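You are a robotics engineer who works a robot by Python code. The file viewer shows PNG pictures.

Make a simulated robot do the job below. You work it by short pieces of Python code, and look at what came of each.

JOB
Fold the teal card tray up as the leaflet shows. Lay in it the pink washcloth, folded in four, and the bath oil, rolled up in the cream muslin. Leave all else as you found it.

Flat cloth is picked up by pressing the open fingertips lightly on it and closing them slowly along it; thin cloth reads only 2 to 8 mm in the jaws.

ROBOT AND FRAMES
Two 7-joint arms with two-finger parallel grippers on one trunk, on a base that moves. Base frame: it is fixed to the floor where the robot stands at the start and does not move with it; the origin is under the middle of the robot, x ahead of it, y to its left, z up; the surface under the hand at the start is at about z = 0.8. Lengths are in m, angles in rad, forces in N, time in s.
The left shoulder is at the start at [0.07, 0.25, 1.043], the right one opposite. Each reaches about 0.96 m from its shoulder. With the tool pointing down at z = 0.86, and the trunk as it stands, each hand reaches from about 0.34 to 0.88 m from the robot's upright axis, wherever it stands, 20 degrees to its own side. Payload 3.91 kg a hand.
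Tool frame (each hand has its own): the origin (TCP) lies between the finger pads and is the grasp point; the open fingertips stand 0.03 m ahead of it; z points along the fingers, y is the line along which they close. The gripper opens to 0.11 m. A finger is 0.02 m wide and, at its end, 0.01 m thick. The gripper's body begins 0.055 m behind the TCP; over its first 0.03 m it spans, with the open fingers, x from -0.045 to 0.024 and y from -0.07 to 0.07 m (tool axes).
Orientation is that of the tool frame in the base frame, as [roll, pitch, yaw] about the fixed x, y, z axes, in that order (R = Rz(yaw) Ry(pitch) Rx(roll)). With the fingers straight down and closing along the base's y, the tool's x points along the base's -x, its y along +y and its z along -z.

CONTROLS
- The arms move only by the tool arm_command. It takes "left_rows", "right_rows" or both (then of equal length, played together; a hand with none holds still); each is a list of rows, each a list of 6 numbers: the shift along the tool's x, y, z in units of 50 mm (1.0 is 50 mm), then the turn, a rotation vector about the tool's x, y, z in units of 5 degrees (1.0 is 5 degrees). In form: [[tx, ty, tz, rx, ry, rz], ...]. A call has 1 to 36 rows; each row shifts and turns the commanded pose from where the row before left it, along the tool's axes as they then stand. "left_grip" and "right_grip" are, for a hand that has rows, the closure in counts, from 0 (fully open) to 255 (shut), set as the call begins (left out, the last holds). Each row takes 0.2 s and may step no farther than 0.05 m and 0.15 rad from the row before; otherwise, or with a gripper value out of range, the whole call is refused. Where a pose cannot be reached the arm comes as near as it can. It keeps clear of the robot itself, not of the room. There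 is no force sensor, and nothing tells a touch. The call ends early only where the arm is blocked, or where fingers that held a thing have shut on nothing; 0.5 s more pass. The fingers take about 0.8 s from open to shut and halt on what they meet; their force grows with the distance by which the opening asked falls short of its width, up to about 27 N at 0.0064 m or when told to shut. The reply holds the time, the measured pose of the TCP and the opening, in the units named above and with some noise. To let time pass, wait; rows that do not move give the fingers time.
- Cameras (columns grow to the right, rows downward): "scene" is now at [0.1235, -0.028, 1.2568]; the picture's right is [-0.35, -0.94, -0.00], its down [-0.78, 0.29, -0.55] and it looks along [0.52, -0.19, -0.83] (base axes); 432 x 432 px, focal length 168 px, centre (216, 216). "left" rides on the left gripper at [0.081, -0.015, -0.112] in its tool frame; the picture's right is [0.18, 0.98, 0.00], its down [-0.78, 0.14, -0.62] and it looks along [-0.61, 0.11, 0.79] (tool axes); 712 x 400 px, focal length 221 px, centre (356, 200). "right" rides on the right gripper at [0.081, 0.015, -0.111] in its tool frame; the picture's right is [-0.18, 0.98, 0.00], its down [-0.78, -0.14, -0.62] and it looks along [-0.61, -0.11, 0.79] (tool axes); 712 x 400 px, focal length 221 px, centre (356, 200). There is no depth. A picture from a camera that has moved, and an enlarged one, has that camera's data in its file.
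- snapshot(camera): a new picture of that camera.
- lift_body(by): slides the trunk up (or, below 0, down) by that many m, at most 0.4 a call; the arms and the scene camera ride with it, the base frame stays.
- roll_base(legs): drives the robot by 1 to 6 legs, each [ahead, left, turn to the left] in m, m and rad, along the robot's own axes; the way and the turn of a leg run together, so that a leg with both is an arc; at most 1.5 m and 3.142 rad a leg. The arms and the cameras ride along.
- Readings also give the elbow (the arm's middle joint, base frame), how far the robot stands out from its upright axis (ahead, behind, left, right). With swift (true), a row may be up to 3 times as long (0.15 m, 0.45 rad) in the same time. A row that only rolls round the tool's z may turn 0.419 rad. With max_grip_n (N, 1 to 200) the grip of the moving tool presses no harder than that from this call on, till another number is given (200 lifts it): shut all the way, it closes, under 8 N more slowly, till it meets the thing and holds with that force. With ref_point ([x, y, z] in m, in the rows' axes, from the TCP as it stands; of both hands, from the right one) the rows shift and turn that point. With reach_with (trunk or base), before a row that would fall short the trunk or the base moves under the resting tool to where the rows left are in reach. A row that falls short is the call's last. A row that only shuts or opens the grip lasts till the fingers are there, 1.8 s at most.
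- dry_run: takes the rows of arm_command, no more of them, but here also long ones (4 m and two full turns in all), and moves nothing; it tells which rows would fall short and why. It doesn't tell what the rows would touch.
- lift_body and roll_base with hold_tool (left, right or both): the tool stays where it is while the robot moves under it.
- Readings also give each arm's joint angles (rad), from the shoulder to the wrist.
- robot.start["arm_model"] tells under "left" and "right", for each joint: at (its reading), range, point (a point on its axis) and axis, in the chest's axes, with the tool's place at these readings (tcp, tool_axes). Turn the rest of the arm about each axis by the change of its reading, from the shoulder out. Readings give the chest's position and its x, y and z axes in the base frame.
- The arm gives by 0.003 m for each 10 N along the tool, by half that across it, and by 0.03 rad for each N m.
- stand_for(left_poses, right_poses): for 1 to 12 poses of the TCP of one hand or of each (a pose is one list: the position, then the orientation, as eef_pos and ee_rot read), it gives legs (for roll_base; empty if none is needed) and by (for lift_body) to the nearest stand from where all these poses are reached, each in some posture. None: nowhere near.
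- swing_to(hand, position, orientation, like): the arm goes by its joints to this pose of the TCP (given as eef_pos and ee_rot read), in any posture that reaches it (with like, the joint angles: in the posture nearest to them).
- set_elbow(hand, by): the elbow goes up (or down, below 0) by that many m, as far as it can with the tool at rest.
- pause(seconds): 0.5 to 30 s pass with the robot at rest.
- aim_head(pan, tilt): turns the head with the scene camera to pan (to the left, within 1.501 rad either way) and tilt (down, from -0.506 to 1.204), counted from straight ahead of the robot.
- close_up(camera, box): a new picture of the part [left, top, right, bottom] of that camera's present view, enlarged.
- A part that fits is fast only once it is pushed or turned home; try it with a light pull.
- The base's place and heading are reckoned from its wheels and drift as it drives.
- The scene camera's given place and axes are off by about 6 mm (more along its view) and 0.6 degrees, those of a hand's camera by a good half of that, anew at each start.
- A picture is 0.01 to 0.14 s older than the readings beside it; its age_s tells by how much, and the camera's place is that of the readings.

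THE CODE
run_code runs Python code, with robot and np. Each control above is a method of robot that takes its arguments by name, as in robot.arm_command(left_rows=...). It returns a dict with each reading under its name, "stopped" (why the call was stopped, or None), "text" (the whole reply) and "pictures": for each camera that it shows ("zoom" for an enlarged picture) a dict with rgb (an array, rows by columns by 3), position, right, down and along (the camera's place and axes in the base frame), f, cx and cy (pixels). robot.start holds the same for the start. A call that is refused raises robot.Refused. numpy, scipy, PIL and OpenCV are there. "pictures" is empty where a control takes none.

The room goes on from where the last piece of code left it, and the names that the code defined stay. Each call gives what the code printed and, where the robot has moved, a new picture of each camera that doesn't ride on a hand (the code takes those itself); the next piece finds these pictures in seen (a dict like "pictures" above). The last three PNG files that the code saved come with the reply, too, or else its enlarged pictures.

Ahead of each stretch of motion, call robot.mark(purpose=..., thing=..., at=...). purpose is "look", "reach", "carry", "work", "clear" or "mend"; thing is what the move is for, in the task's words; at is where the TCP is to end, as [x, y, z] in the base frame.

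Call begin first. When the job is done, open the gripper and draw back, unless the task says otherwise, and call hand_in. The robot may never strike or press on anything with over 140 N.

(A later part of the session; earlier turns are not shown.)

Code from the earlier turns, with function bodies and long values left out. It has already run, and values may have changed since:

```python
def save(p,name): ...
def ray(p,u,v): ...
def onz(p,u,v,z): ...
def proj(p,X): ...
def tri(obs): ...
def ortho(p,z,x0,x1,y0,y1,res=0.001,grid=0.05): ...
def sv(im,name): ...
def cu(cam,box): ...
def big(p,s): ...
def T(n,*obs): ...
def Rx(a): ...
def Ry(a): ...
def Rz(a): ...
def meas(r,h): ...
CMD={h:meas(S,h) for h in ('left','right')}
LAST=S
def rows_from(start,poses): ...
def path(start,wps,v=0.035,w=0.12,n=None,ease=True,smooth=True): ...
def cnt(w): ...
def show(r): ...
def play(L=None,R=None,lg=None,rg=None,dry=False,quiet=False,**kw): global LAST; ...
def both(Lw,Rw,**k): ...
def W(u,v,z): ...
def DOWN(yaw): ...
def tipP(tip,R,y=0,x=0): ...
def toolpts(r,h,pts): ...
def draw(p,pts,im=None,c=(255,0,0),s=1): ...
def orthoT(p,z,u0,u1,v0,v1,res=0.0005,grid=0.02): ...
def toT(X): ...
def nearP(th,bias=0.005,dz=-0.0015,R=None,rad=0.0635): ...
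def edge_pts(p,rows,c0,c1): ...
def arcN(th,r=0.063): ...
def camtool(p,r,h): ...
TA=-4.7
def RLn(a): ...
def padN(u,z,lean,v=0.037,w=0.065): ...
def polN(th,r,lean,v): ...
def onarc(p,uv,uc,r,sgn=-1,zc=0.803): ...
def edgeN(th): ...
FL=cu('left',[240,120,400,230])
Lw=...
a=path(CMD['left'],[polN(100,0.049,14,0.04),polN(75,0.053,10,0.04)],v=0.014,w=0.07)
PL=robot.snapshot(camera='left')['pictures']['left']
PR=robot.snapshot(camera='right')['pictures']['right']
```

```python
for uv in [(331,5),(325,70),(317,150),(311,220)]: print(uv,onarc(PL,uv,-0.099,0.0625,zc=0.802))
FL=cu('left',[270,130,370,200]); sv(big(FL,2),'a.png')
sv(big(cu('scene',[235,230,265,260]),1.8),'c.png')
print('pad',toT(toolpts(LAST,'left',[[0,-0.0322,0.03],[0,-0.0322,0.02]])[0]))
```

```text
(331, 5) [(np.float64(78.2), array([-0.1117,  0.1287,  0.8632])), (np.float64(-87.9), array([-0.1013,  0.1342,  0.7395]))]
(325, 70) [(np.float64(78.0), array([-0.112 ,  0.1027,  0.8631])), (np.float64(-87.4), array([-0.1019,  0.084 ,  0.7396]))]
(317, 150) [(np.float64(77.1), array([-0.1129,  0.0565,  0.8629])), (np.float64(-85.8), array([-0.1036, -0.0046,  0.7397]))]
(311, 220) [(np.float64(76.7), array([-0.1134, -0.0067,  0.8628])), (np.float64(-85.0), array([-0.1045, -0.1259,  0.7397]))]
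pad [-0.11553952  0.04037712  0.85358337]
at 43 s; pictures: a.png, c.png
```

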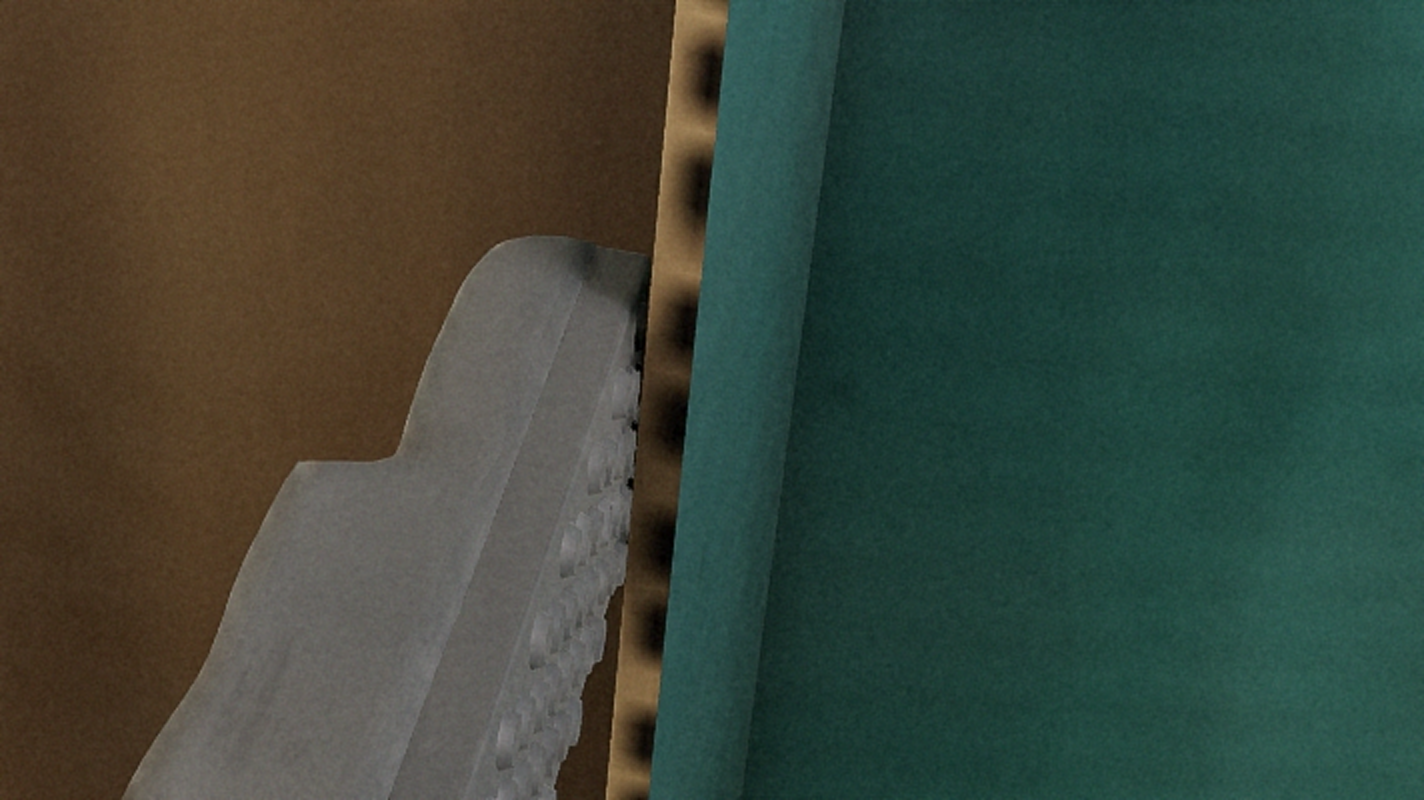

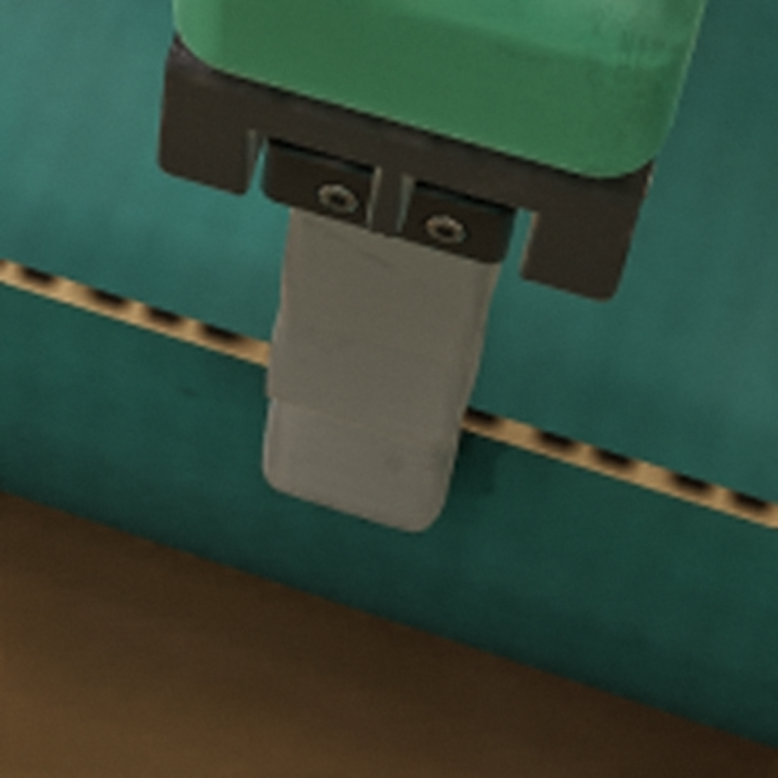

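```python
a=path(CMD['left'],[polN(95,0.050,13,0.04),polN(120,0.049,16,0.04),polN(140,0.049,19,0.04),polN(154,0.049,20,0.04)],v=0.014,w=0.07)
robot.mark(purpose='work',thing='teal card tray, near long wall',at=list(a[-1][0]))
r=play(a)
PLa=robot.snapshot(camera='left')['pictures']['left']; save(PLa,'b.png')
a=path(CMD['left'],[polN(130,0.052,17,0.04),polN(100,0.053,10,0.04),polN(72,0.056,3,0.04)],v=0.018,w=0.09)
robot.mark(purpose='clear',thing='teal card tray, near long wall',at=list(a[-1][0]))
r=play(a)
PL=robot.snapshot(camera='left')['pictures']['left']; save(PL,'a.png')
save(cu('scene',[180,160,365,345]),'c.png')
```

```text
left pos [ 0.4449 -0.3713  0.871 ] err mm [-3.2  0.4  8.2] rot [-0.2  0.8  0. ] w 0.064
right pos [ 0.5953 -0.4583  0.8332] err mm [1.7 0.6 7.7] rot [-0.1 -0.2 -0.2] w 0.11
left pos [ 0.3964 -0.3663  0.8882] err mm [-1.1  1.2  1.3] rot [-0.2 -0.2  0. ] w 0.064
right pos [ 0.5953 -0.4583  0.8332] err mm [1.7 0.6 7.7] rot [-0.1 -0.2 -0.2] w 0.11
at 46 s; pictures: scene, b.png, a.png, c.png
```

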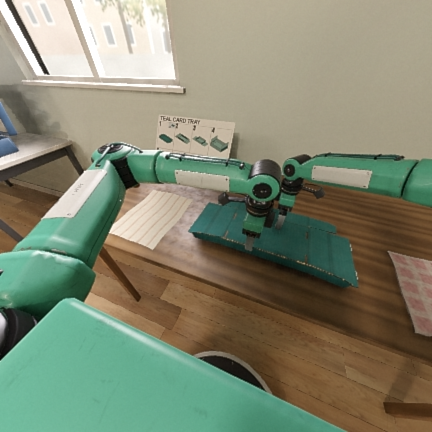

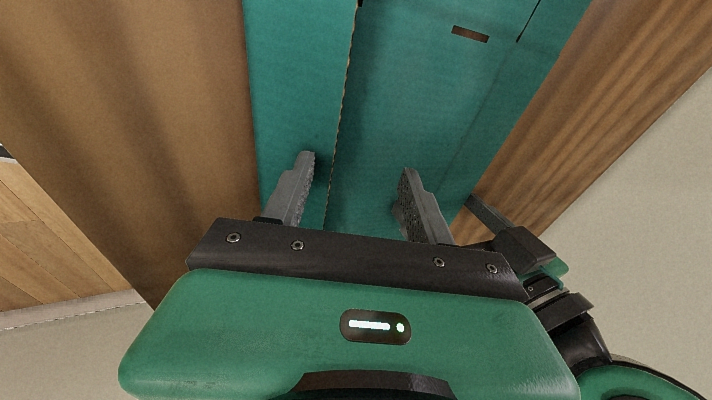

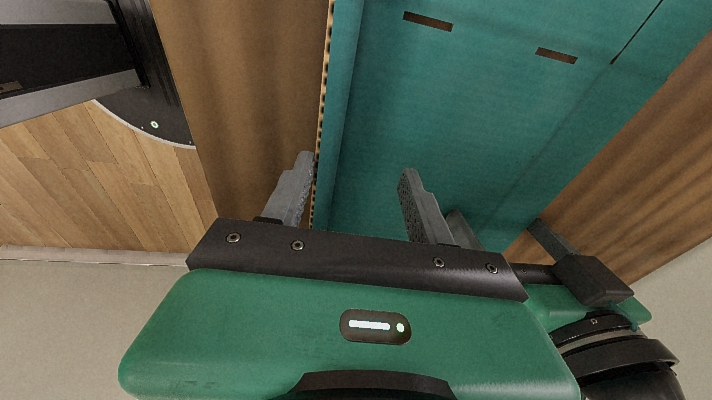

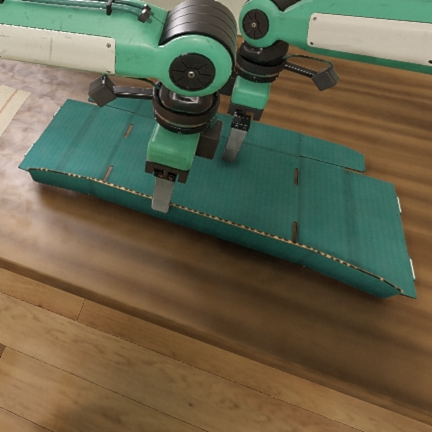

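```python
for uv in [(357,5),(348,70),(335,150),(325,220)]: print(uv,onarc(PLa,uv,-0.099,0.0625,zc=0.802))
for uv in [(331,5),(325,70),(317,150),(311,220)]: print(uv,onarc(PL,uv,-0.099,0.0625,zc=0.802))
r=play([CMD['left']]*3,lg=0.11,max_grip_n=200)
PL=robot.snapshot(camera='left')['pictures']['left']; save(PL,'a.png')
save(cu('scene',[180,160,365,345]),'c.png')
```

```text
(357, 5) None
(348, 70) None
(335, 150) [(np.float64(151.5), array([-0.0441,  0.0511,  0.8318])), (np.float64(171.8), array([-0.0371,  0.0404,  0.8109]))]
(325, 220) [(np.float64(149.0), array([-0.0454, -0.0165,  0.8342])), (np.float64(174.7), array([-0.0368, -0.0433,  0.8077]))]
(331, 5) [(np.float64(75.8), array([-0.1143,  0.1291,  0.8626])), (np.float64(-71.5), array([-0.1189,  0.134 ,  0.7427]))]
(325, 70) [(np.float64(75.5), array([-0.1146,  0.1025,  0.8625])), (np.float64(-70.9), array([-0.1194,  0.0841,  0.7429]))]
(317, 150) [(np.float64(74.7), array([-0.1155,  0.0553,  0.8623])), (np.float64(-69.3), array([-0.1211, -0.004 ,  0.7435]))]
(311, 220) [(np.float64(74.2), array([-0.116 , -0.0096,  0.8622])), (np.float64(-68.5), array([-0.1219, -0.1249,  0.7438]))]
left pos [ 0.3963 -0.3666  0.8879] err mm [-1.2  0.9  1. ] rot [-0.3 -0.1  0. ] w 0.11
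right pos [ 0.5953 -0.4583  0.8332] err mm [1.7 0.6 7.7] rot [-0.1 -0.2 -0.2] w 0.11
at 47 s; pictures: scene, a.png, c.png
```

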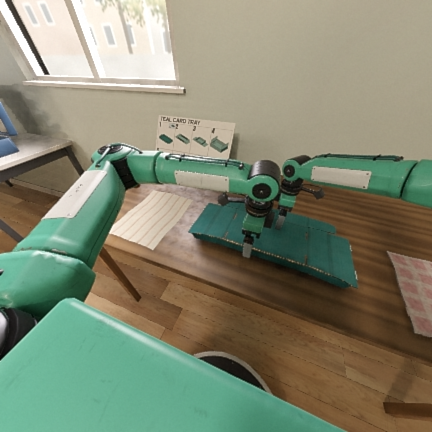

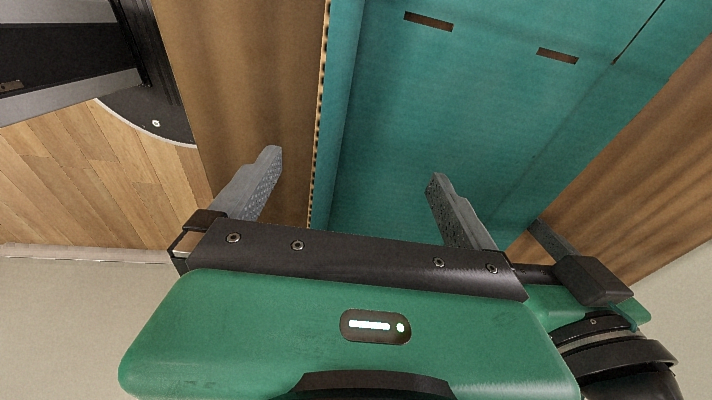

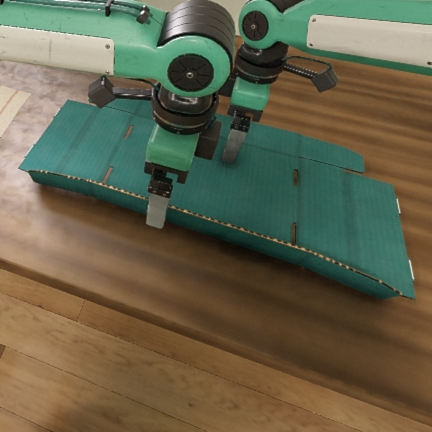

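```python
def RRf(a): return Rz(TA)@Ry(a)@DOWN(-90)
def padF(u,z,lean,v=-0.035,w=0.11): return tipP(W(u,v,z),RRf(lean),y=-w/2)
Lw=[padN(-0.128,0.825,1.5,0.058,0.11),padN(-0.112,0.808,1.2,0.06,0.11),padN(-0.103,0.8035,1.2,0.06,0.11),padN(-0.1025,0.7945,1.2,0.06,0.11)]
robot.mark(purpose='reach',thing='teal card tray, far long wall',at=list(Lw[-1][0]))
a=path(CMD['left'],Lw,v=0.013)
b=[CMD['right']]*(len(a)-1)+path(CMD['right'],[padF(0.175,0.7985,2.3)],n=2)
r=play(a,b)
robot.mark(purpose='work',thing='teal card tray, far long wall',at=list(CMD['right'][0]))
r=play(None,[CMD['right']]*3,rg=0.07,max_grip_n=12)
PL=robot.snapshot(camera='left')['pictures']['left']; save(PL,'a.png')
FR=cu('right',[240,110,480,245]); sv(big(FR,1.5),'b.png')
save(cu('scene',[180,160,365,345]),'c.png')
```

```text
left pos [ 0.4369 -0.3499  0.832 ] err mm [-1.4  0.9  6.4] rot [-0.2 -0.1 -0.1] w 0.11
right pos [ 0.5973 -0.4585  0.8343] err mm [-2.   0.9  3.6] rot [-0.3 -0.4 -0.2] w 0.109
left pos [ 0.4359 -0.3498  0.8321] err mm [-2.4  1.   6.5] rot [-0.1 -0.1 -0.7] w 0.11
right pos [ 0.604  -0.4625  0.8339] err mm [ 4.7 -3.1  3.2] rot [-0.7 -1.5 -0.7] w 0.0767
at 56 s; pictures: scene, a.png, b.png, c.png
```

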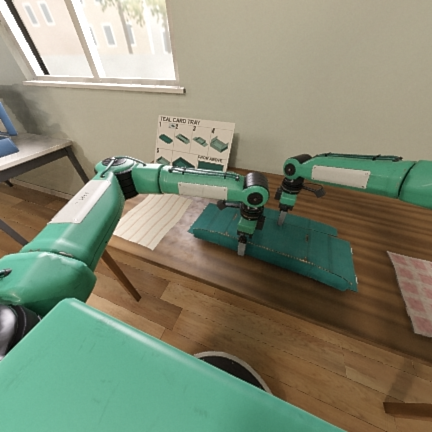

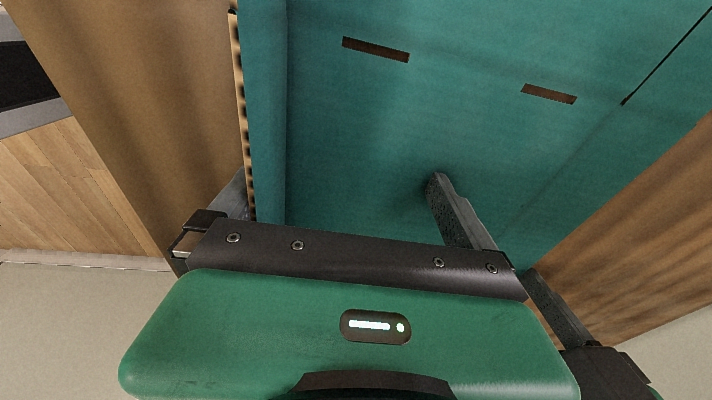

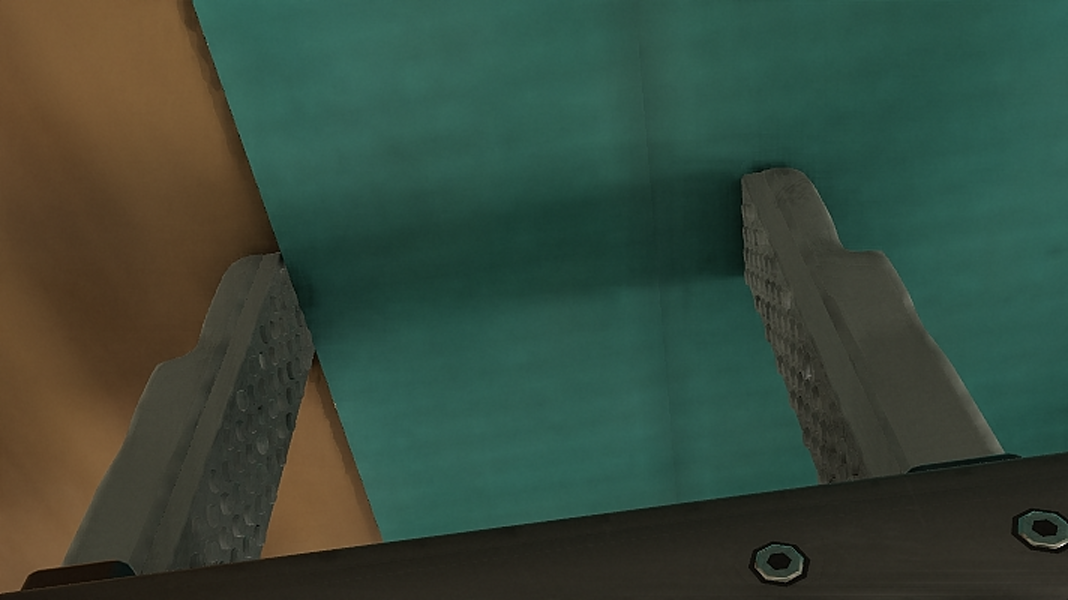

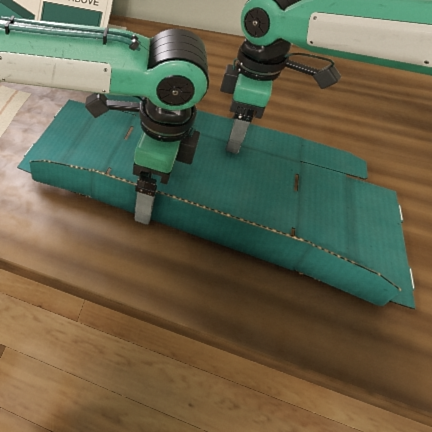

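```python
FR=cu('right',[285,155,365,200]); sv(big(FR,2),'b.png')
sv(big(cu('scene',[268,205,298,235]),1.8),'c.png')
print(toT(toolpts(LAST,'right',[[0,-0.0384,0.03]])[0]),toT(toolpts(LAST,'right',[[0,0.0384,0.03]])[0]))
for n,uv in dict(slotN=(375.5,49.5),slotF=(548.5,94),slitF=(621,105)).items(): print(n,toT(onz(PL,*uv,0.803)).round(4))
FR=cu('right',[240,110,480,245])
for uv in edge_pts(FR,[20,100,280,340],60,400): print(np.round(uv,1),toT(onz(FR,*uv,0.804)).round(4))
```

```text
[ 0.16419228 -0.03847308  0.80342007] [ 0.08740416 -0.03752957  0.80438712]
slotN [-0.0519  0.1359  0.803 ]
slotF [0.0553 0.1314 0.803 ]
slitF [0.1051 0.1332 0.803 ]
[135.2  20.5] [ 0.1626 -0.0831  0.804 ]
[163.4 100.5] [ 0.1631 -0.0647  0.804 ]
[227.2 280.5] [ 0.1644 -0.0107  0.804 ]
[248.6 340.5] [0.165  0.0128 0.804 ]
at 58 s; pictures: b.png, c.png
```

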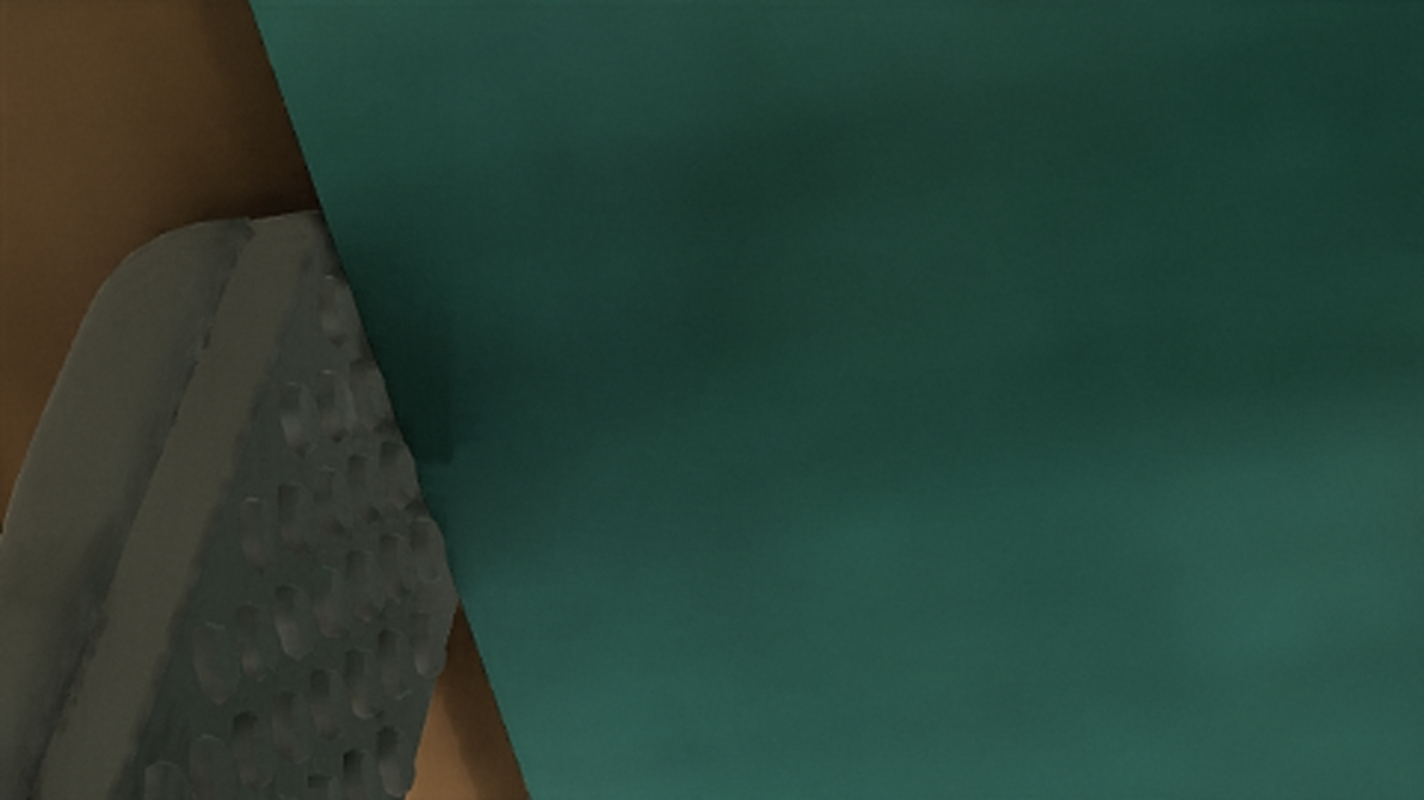

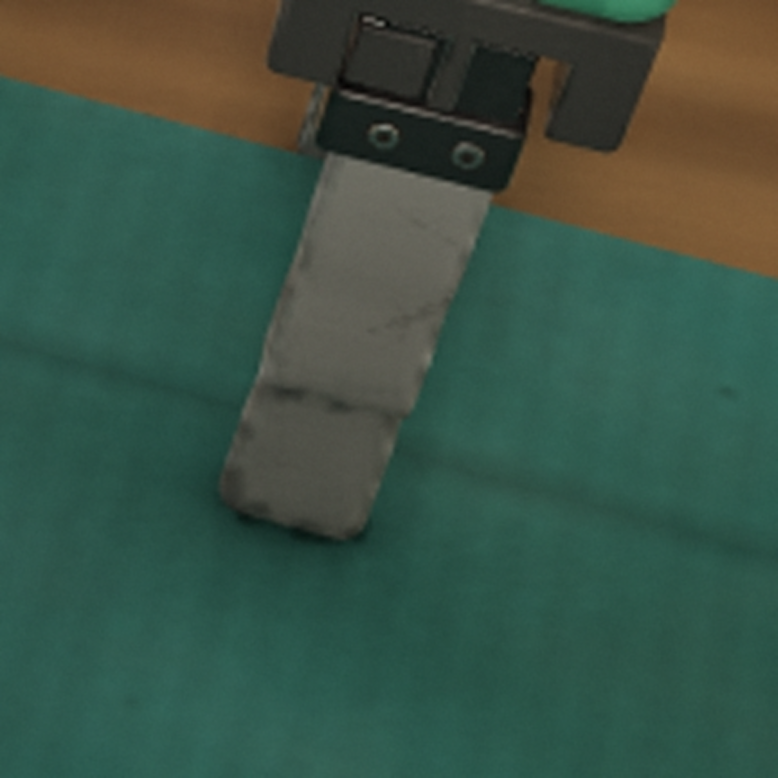

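```python
p0,R0=CMD['right']
def arcF(th,bias,r=0.0625):
    t=np.radians(th); return (p0+Rz(TA-1.6)@np.array([-r*(1-np.cos(t))-bias,0,r*np.sin(t)]),R0)
b=[arcF(t,bi) for t,bi in ((2,0.0005),(7,0.0015),(14,0.002),(22,0.002),(30,0.002),(38,0.002),(45,0.002),(48,0.002))]
robot.mark(purpose='work',thing='teal card tray, far long wall',at=list(b[-1][0]))
r=play(None,b)
PR=robot.snapshot(camera='right')['pictures']['right']; save(PR,'a.png')
PL=robot.snapshot(camera='left')['pictures']['left']; save(PL,'b.png')
save(cu('scene',[180,160,365,345]),'c.png')
```

```text
left pos [ 0.4347 -0.3496  0.8323] err mm [-3.6  1.2  6.7] rot [-0.  -0.1 -0.9] w 0.11
right pos [ 0.5804 -0.4596  0.883 ] err mm [ 3.6 -2.7  5.9] rot [-0.6 -1.5 -0.8] w 0.0732
at 60 s; pictures: scene, a.png, b.png, c.png
```

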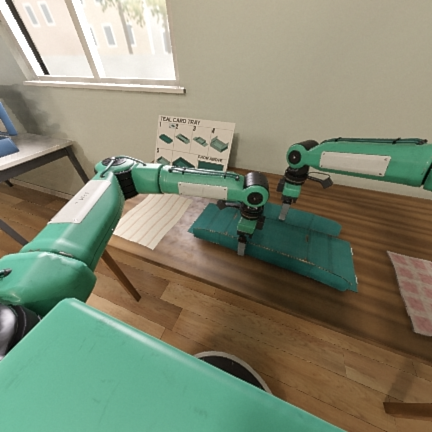

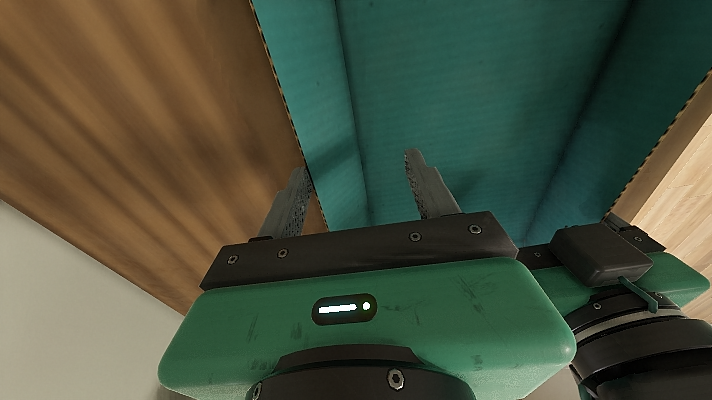

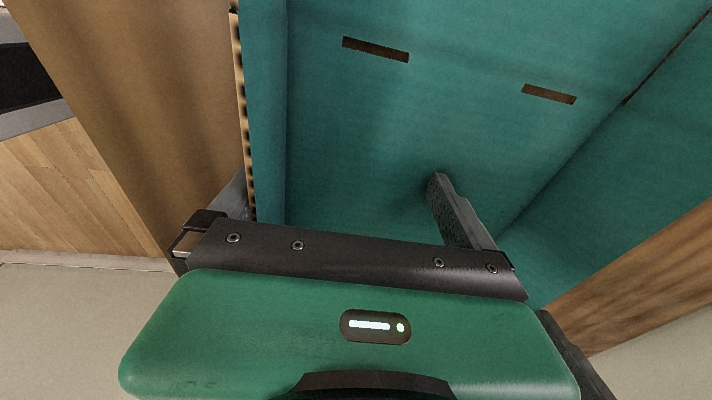

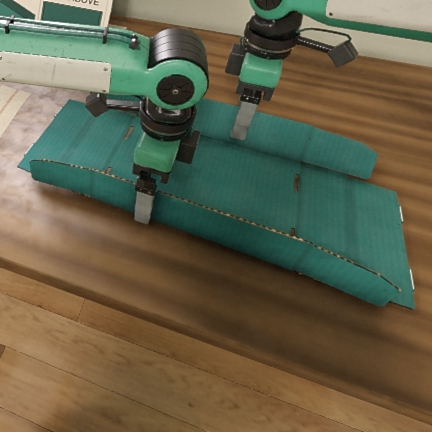

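```python
TC=W(-0.0057,-0.002,0)[:2]; TA=-6.7
UF=0.107
print(toT(CMD['right'][0]+CMD['right'][1]@[0,-0.035,0.03]))
Rw=[padF(0.152,0.850,6,w=0.07),padF(0.176,0.836,18,w=0.07),padF(0.174,0.815,25,w=0.07),padF(0.168,0.808,25,w=0.07)]
b=path(CMD['right'],Rw,v=0.016,w=0.09)
robot.mark(purpose='work',thing='teal card tray, far long wall',at=list(b[-1][0]))
r=play(None,b)
PR=robot.snapshot(camera='right')['pictures']['right']; save(PR,'a.png')
for uv in edge_pts(PR,[5,60,120],150,330): print(np.round(uv,1),onarc(PR,uv,UF,0.0625,sgn=1))
save(cu('scene',[180,160,365,345]),'c.png')
```

```text
[ 0.13909111 -0.02752932  0.84574919]
left pos [ 0.4363 -0.3497  0.8318] err mm [-2.   1.1  6.2] rot [-0.1 -0.1 -0.5] w 0.11
right pos [ 0.6186 -0.4664  0.8516] err mm [-0.7  1.8  1.6] rot [0.2 0.1 0.1] w 0.071
[257.1   5.5] [(np.float64(22.1), array([ 0.1649, -0.1289,  0.8265])), (np.float64(-36.6), array([ 0.1572, -0.1356,  0.7658]))]
[276.1  60.5] [(np.float64(22.2), array([ 0.1648, -0.1082,  0.8267])), (np.float64(-36.8), array([ 0.1571, -0.1055,  0.7656]))]
[296.7 120.5] [(np.float64(22.4), array([ 0.1648, -0.0785,  0.8268])), (np.float64(-37.1), array([ 0.1569, -0.0619,  0.7653]))]
at 62 s; pictures: scene, a.png, c.png
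```

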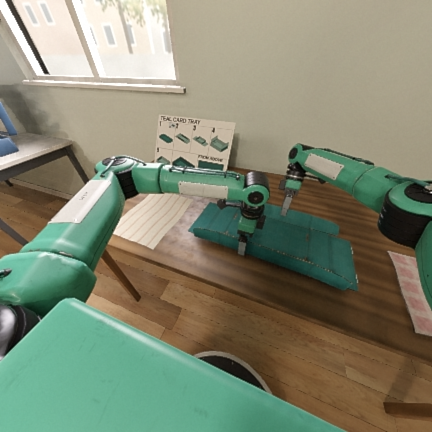

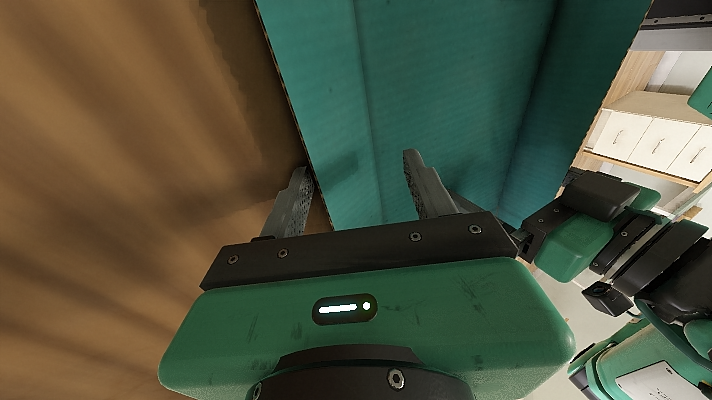

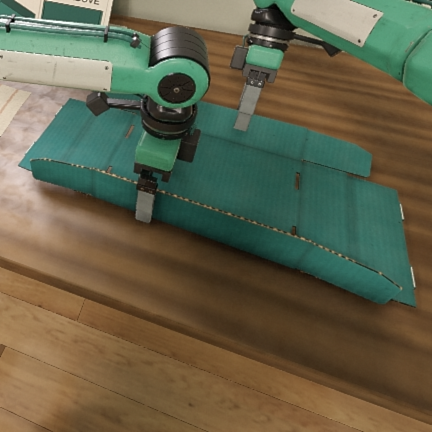

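```python
def polF(th,r,lean,v=-0.035): 
    t=np.radians(th); return padF(UF+r*np.cos(t),0.802+r*np.sin(t),lean,v,0.07)
Rw=[padF(0.158,0.809,25,w=0.07),polF(19,0.0495,25),polF(30,0.048,25),polF(57,0.046,25),polF(80,0.046,24),polF(100,0.046,22),polF(120,0.046,20),polF(138,0.046,20),polF(151,0.046,20)]
b=path(CMD['right'],Rw,v=0.012,w=0.09)
robot.mark(purpose='work',thing='teal card tray, far long wall',at=list(b[-1][0]))
r=play(None,b)
PRa=robot.snapshot(camera='right')['pictures']['right']; save(PRa,'b.png')
b=path(CMD['right'],[polF(125,0.052,18),polF(90,0.058,12),polF(60,0.072,5)],v=0.022,w=0.1)
robot.mark(purpose='clear',thing='teal card tray, far long wall',at=list(b[-1][0]))
r=play(None,b)
PR=robot.snapshot(camera='right')['pictures']['right']; save(PR,'a.png')
save(cu('scene',[180,160,365,345]),'c.png')
```

```text
left pos [ 0.4362 -0.35    0.8318] err mm [-2.1  0.8  6.2] rot [-0.1 -0.1 -0.7] w 0.11
right pos [ 0.518  -0.4556  0.8727] err mm [2.8 0.4 8.2] rot [-0.2 -1.6 -0. ] w 0.0698
left pos [ 0.4363 -0.35    0.8318] err mm [-2.   0.8  6.2] rot [-0.1 -0.1 -0.7] w 0.11
right pos [ 0.5803 -0.4628  0.8984] err mm [-1.1  1.   1.1] rot [-0.1  0.1  0.1] w 0.0688
at 68 s; pictures: scene, b.png, a.png, c.png
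```

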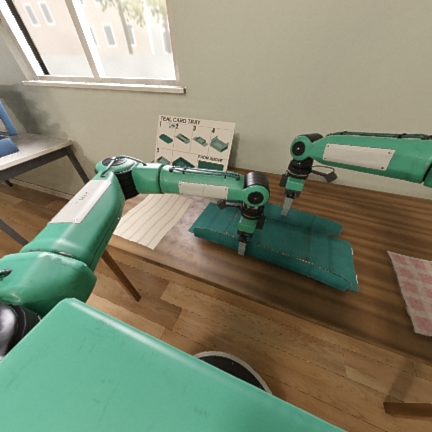

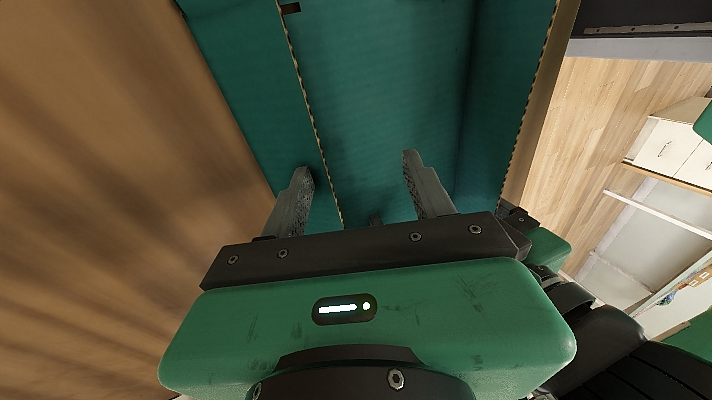

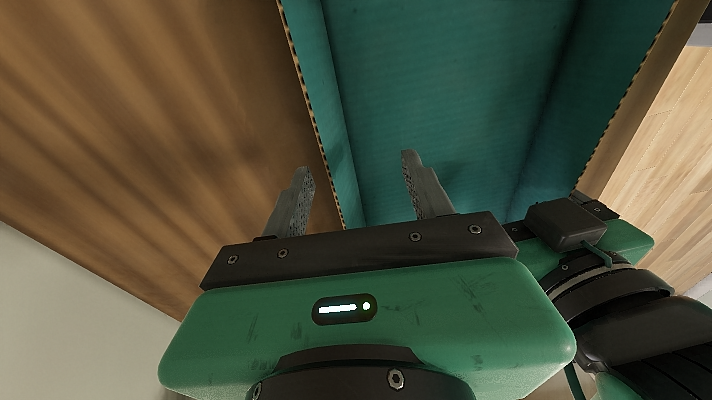

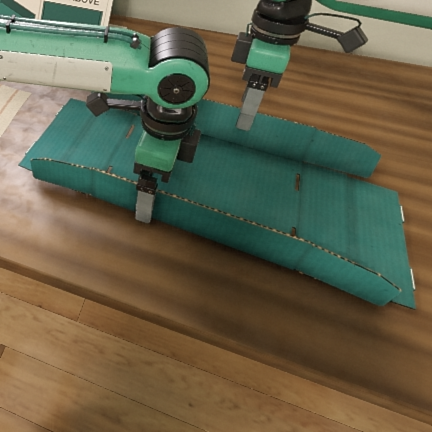

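```python
for uv in [(279,5),(297,70),(320,150),(341,220)]: print(uv,onarc(PRa,uv,UF,0.0625,sgn=1,zc=0.802))
for uv in [(279,5),(300,70),(323,150),(343,220)]: print(uv,onarc(PR,uv,UF,0.0625,sgn=1,zc=0.802))
for uv in [(672,5),(640,70),(580,180)]: print(uv,onarc(PR,uv,-0.099,0.0625,sgn=-1,zc=0.802))
Ze=cu('scene',[280,205,375,300]); sv(big(Ze,2.5),'a.png')
Zf=cu('scene',[180,185,260,265]); sv(big(Zf,2.5),'b.png')
sv(orthoT(cu('scene',[180,160,365,345]),0.80,-0.2,0.25,-0.32,0.32),'c.png')
```

```text
(279, 5) [(np.float64(144.2), array([ 0.0563, -0.13  ,  0.8386])), (np.float64(-153.2), array([ 0.0512, -0.1366,  0.7738]))]
(297, 70) [(np.float64(143.0), array([ 0.0571, -0.1025,  0.8396])), (np.float64(-151.4), array([ 0.0521, -0.0966,  0.7721]))]
(320, 150) [(np.float64(141.8), array([ 0.0579, -0.0546,  0.8406])), (np.float64(-149.7), array([ 0.053 , -0.025 ,  0.7705]))]
(341, 220) [(np.float64(141.5), array([0.0581, 0.0113, 0.8409])), (np.float64(-149.2), array([0.0533, 0.0738, 0.77  ]))]
(279, 5) [(np.float64(69.8), array([ 0.1285, -0.1305,  0.8607])), (np.float64(-52.2), array([ 0.1453, -0.1418,  0.7526]))]
(300, 70) [(np.float64(70.9), array([ 0.1275, -0.1013,  0.8611])), (np.float64(-54.0), array([ 0.1437, -0.0916,  0.7514]))]
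(323, 150) [(np.float64(70.6), array([ 0.1277, -0.05  ,  0.861 ])), (np.float64(-53.6), array([ 0.1441, -0.0033,  0.7517]))]
(343, 220) [(np.float64(70.2), array([0.1282, 0.0205, 0.8608])), (np.float64(-52.8), array([0.1447, 0.1173, 0.7522]))]
(672, 5) [(np.float64(102.2), array([-0.0857, -0.0932,  0.8631])), (np.float64(1.6), array([-0.1615, -0.0847,  0.8038]))]
(640, 70) [(np.float64(101.1), array([-0.087 , -0.0607,  0.8633])), (np.float64(3.2), array([-0.1614, -0.0398,  0.8055]))]
(580, 180) [(np.float64(102.2), array([-0.0858,  0.0253,  0.8631])), (np.float64(1.7), array([-0.1615,  0.0809,  0.8038]))]
at 68 s; pictures: a.png, b.png, c.png
```

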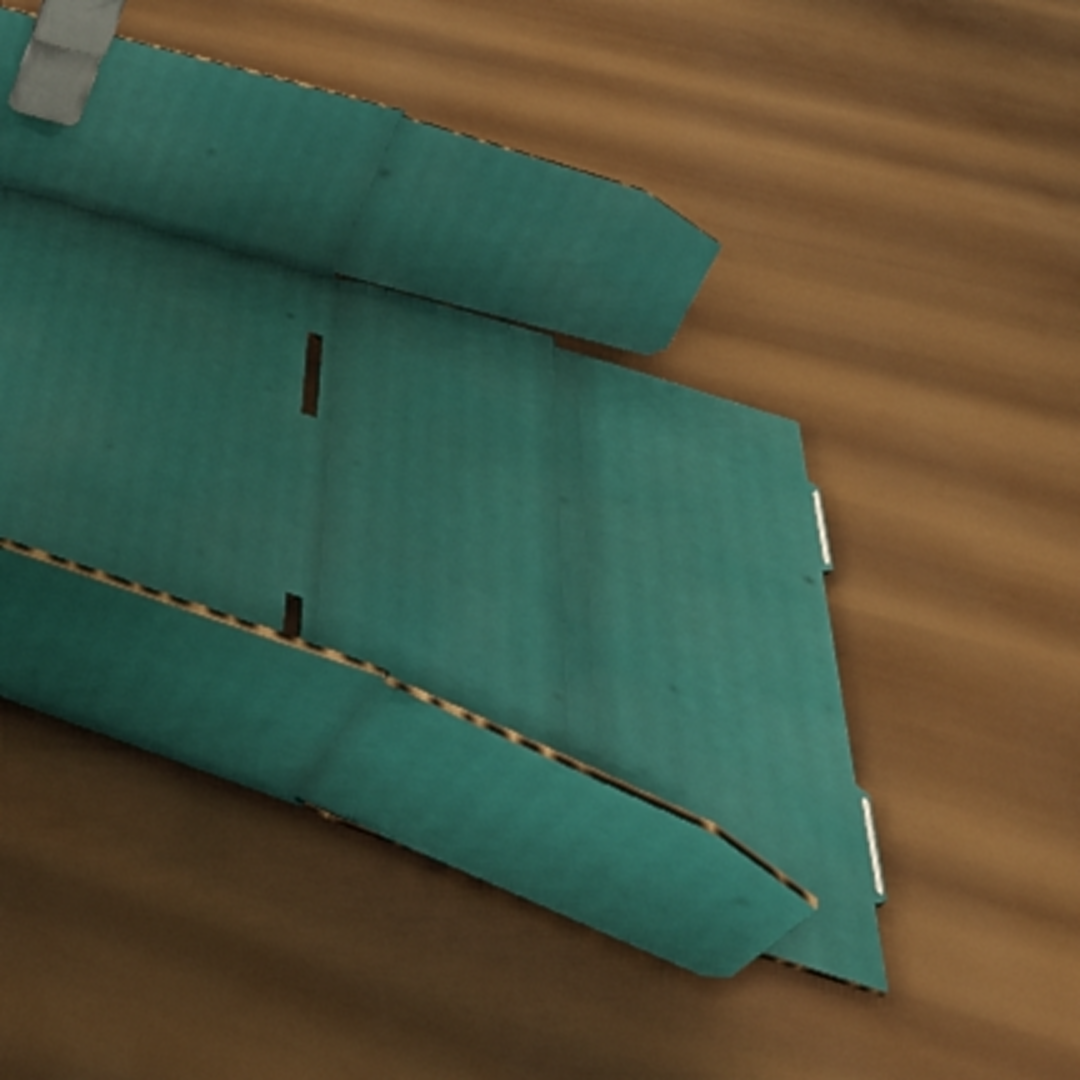

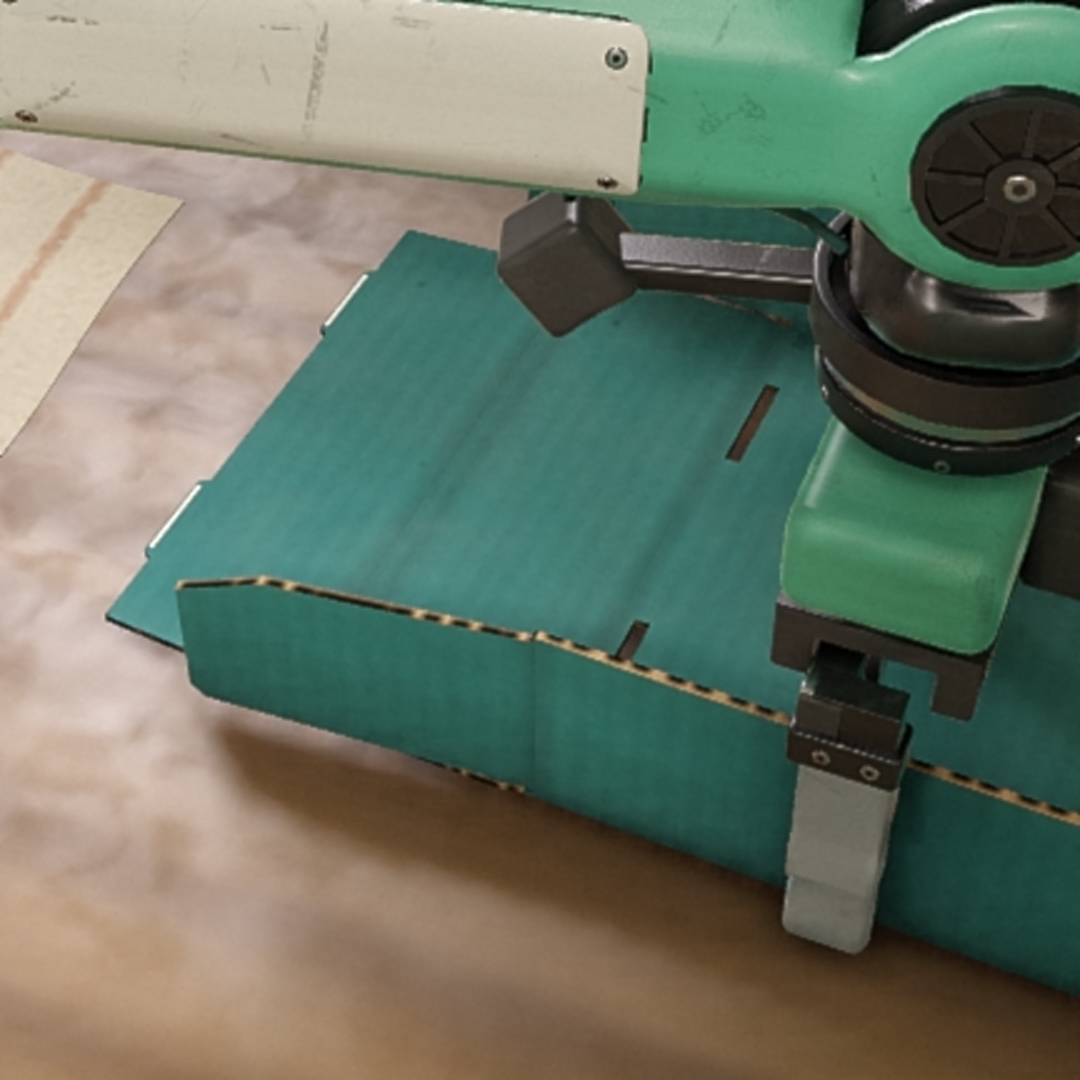

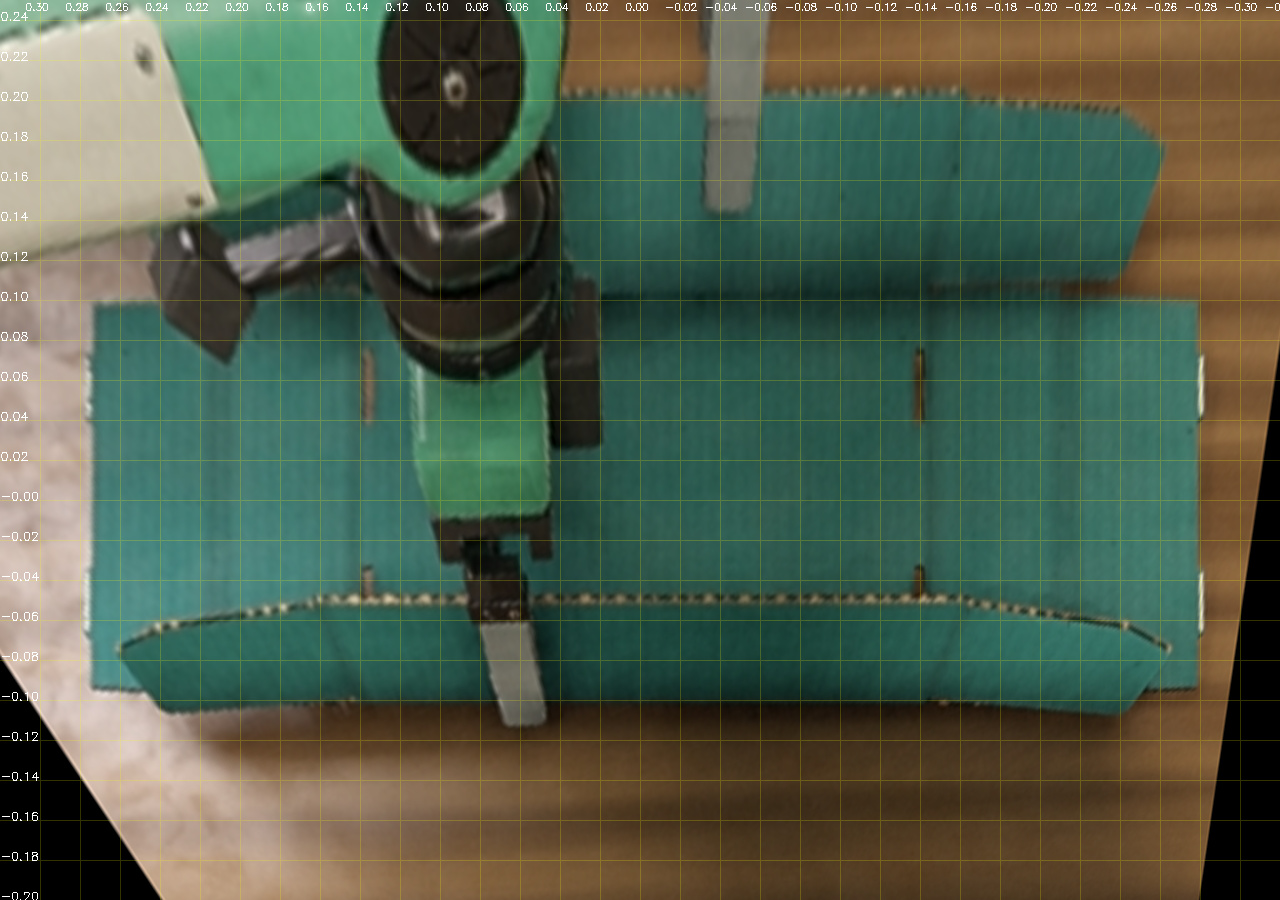

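```python
RV_R=Rz(TA)@DOWN(-90); RV_L=Rz(TA)@DOWN(90)
def tp(u,v,z,R): return tipP(W(u,v,z),R)
Rw=[tp(0.095,-0.045,0.885,RV_R),tp(0.02,-0.062,0.875,RV_R),tp(0.004,-0.062,0.83,RV_R),tp(0.004,-0.062,0.808,RV_R)]
b=path(CMD['right'],Rw,v=0.03)+[tp(0.004,-0.062,z,RV_R) for z in (0.802,0.798)]
robot.mark(purpose='reach',thing='teal card tray, floor',at=list(b[-1][0]))
r=play(None,b,rg=0.095,max_grip_n=200)
Lw=[tp(-0.052,0.061,0.812,RV_L),tp(-0.075,0.07,0.85,RV_L),tp(-0.10,0.11,0.878,RV_L)]
robot.mark(purpose='reach',thing='teal card tray, near left ear',at=list(tp(-0.152,0.197,0.832,RV_L)[0]))
a=path(CMD['left'],Lw,v=0.03)
r=play(a,quiet=True)
a=path(CMD['left'],[tp(-0.135,0.17,0.882,RV_L),tp(-0.152,0.195,0.868,RV_L),tp(-0.153,0.197,0.832,RV_L)],v=0.025)
r=play(a,lg=0.0)
PL=robot.snapshot(camera='left')['pictures']['left']; save(PL,'a.png')
save(cu('scene',[170,160,365,345]),'c.png')
```

```text
left pos [ 0.4363 -0.35    0.8318] err mm [-2.   0.8  6.2] rot [-0.1 -0.1 -0.7] w 0.11
right pos [ 0.4706 -0.4772  0.8341] err mm [-1.6  0.9  6.1] rot [ 0.1 -0.5  0.1] w 0.094
left pos [ 0.3463 -0.2025  0.863 ] err mm [-0.2  0.1  1. ] rot [-0.3 -0.2  0.2] w 0.0
right pos [ 0.4718 -0.477   0.834 ] err mm [-0.4  1.1  6. ] rot [-0.1 -0.5  0.1] w 0.094
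at 74 s; pictures: scene, a.png, c.png
```

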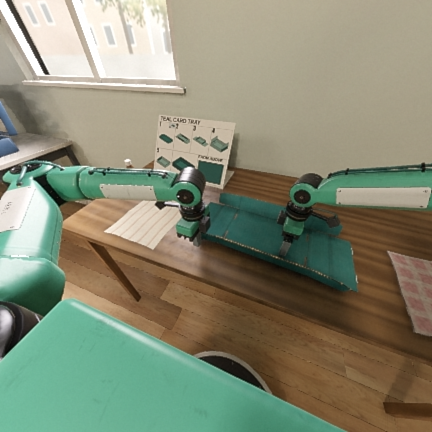

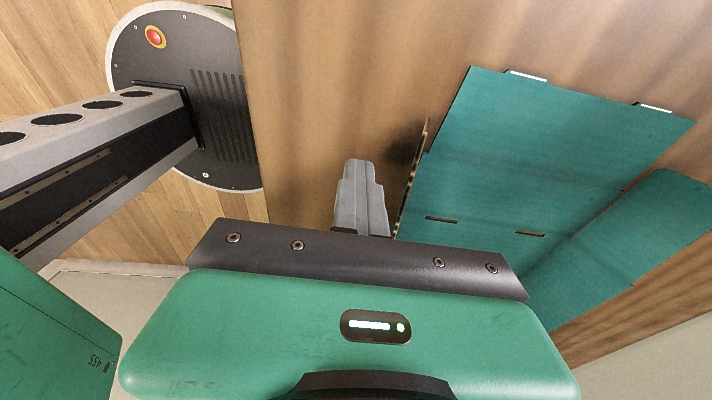

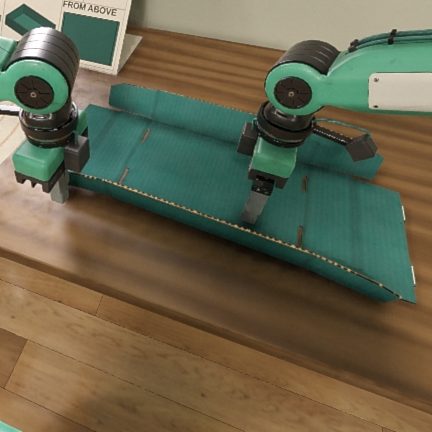

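```python
for n,uv in dict(slotN=(441,219),slotF=(530,234),cornN=(471,65),cornF=(697,121),tabN=(528,74),tabF=(655,107),stepN=(429,152)).items(): print(n,toT(onz(PL,*uv,0.803)).round(4))
def earpath(uc,vc,su,sv_,phis,R,rad=0.062,z=0.832):
    return [tp(uc+su*rad*np.sin(np.radians(f)),vc+sv_*rad*np.cos(np.radians(f)),z,R) for f in phis]
Lw=earpath(-0.116,0.141,1,1,[-15,10,35,60,85,110,125,138],RV_L)
a=path(CMD['left'],Lw,v=0.022)
robot.mark(purpose='work',thing='teal card tray, near left ear',at=list(a[-1][0]))
r=play(a)
PL=robot.snapshot(camera='left')['pictures']['left']; save(PL,'a.png')
save(cu('scene',[170,160,365,345]),'c.png')
```

```text
slotN [-0.0499  0.1376  0.803 ]
slotF [0.0588 0.1337 0.803 ]
cornN [-0.0885  0.2734  0.803 ]
cornF [0.1026 0.2706 0.803 ]
tabN [-0.0475  0.2756  0.803 ]
tabF [0.06   0.2733 0.803 ]
stepN [-0.092   0.2085  0.803 ]
left pos [ 0.4116 -0.313   0.8628] err mm [-1.   0.1  0.8] rot [-0.1 -0.1  0.1] w 0.0
right pos [ 0.4718 -0.477   0.834 ] err mm [-0.4  1.1  6. ] rot [-0.1 -0.5  0.1] w 0.094
at 77 s; pictures: scene, a.png, c.png
```

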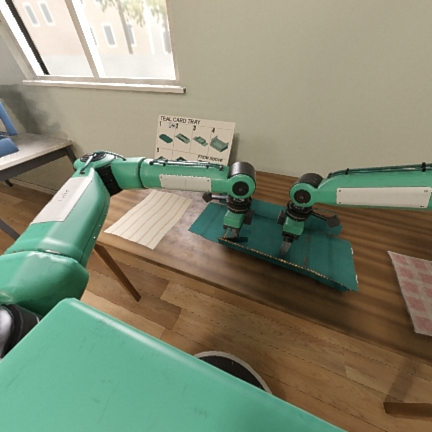

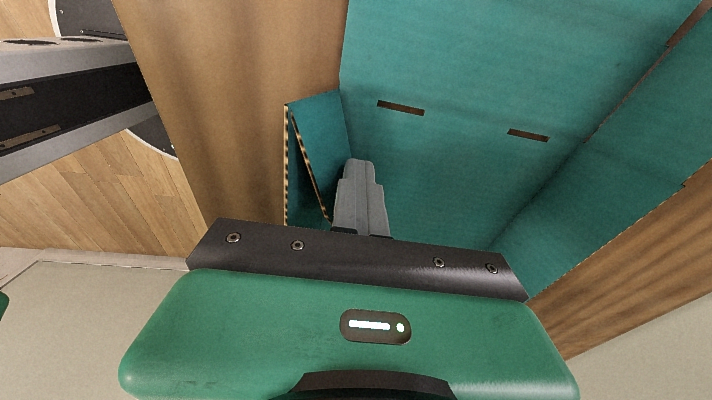

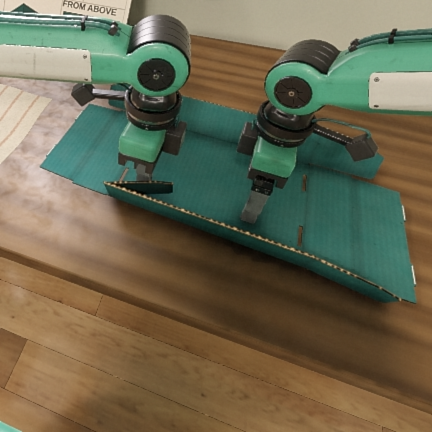

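```python
Lw=[tp(-0.052,0.122,0.838,RV_L),tp(-0.03,0.165,0.856,RV_L),tp(0.05,0.192,0.876,RV_L),tp(0.14,0.197,0.876,RV_L),tp(0.158,0.197,0.858,RV_L),tp(0.157,0.197,0.832,RV_L)]
a=path(CMD['left'],Lw,v=0.035)
robot.mark(purpose='reach',thing='teal card tray, far left ear',at=list(a[-1][0]))
r=play(a)
PL=robot.snapshot(camera='left')['pictures']['left']; save(PL,'b.png')
Lw=earpath(0.119,0.140,-1,1,[-15,10,35,60,85,110,125,138],RV_L)
a=path(CMD['left'],Lw,v=0.024)
robot.mark(purpose='work',thing='teal card tray, far left ear',at=list(a[-1][0]))
r=play(a)
PL=robot.snapshot(camera='left')['pictures']['left']; save(PL,'a.png')
save(cu('scene',[170,160,365,345]),'c.png')
```

```text
left pos [ 0.6545 -0.2387  0.8626] err mm [0.1 0.  0.6] rot [-0.3 -0.2  0.1] w 0.0
right pos [ 0.4718 -0.477   0.834 ] err mm [-0.4  1.1  6. ] rot [-0.1 -0.5  0.1] w 0.094
left pos [ 0.5631 -0.3321  0.8639] err mm [-0.3 -0.3  1.9] rot [-0.1 -0.1  0.2] w 0.0
right pos [ 0.4718 -0.477   0.834 ] err mm [-0.4  1.1  6. ] rot [-0.1 -0.5  0.1] w 0.094
at 82 s; pictures: scene, b.png, a.png, c.png
```

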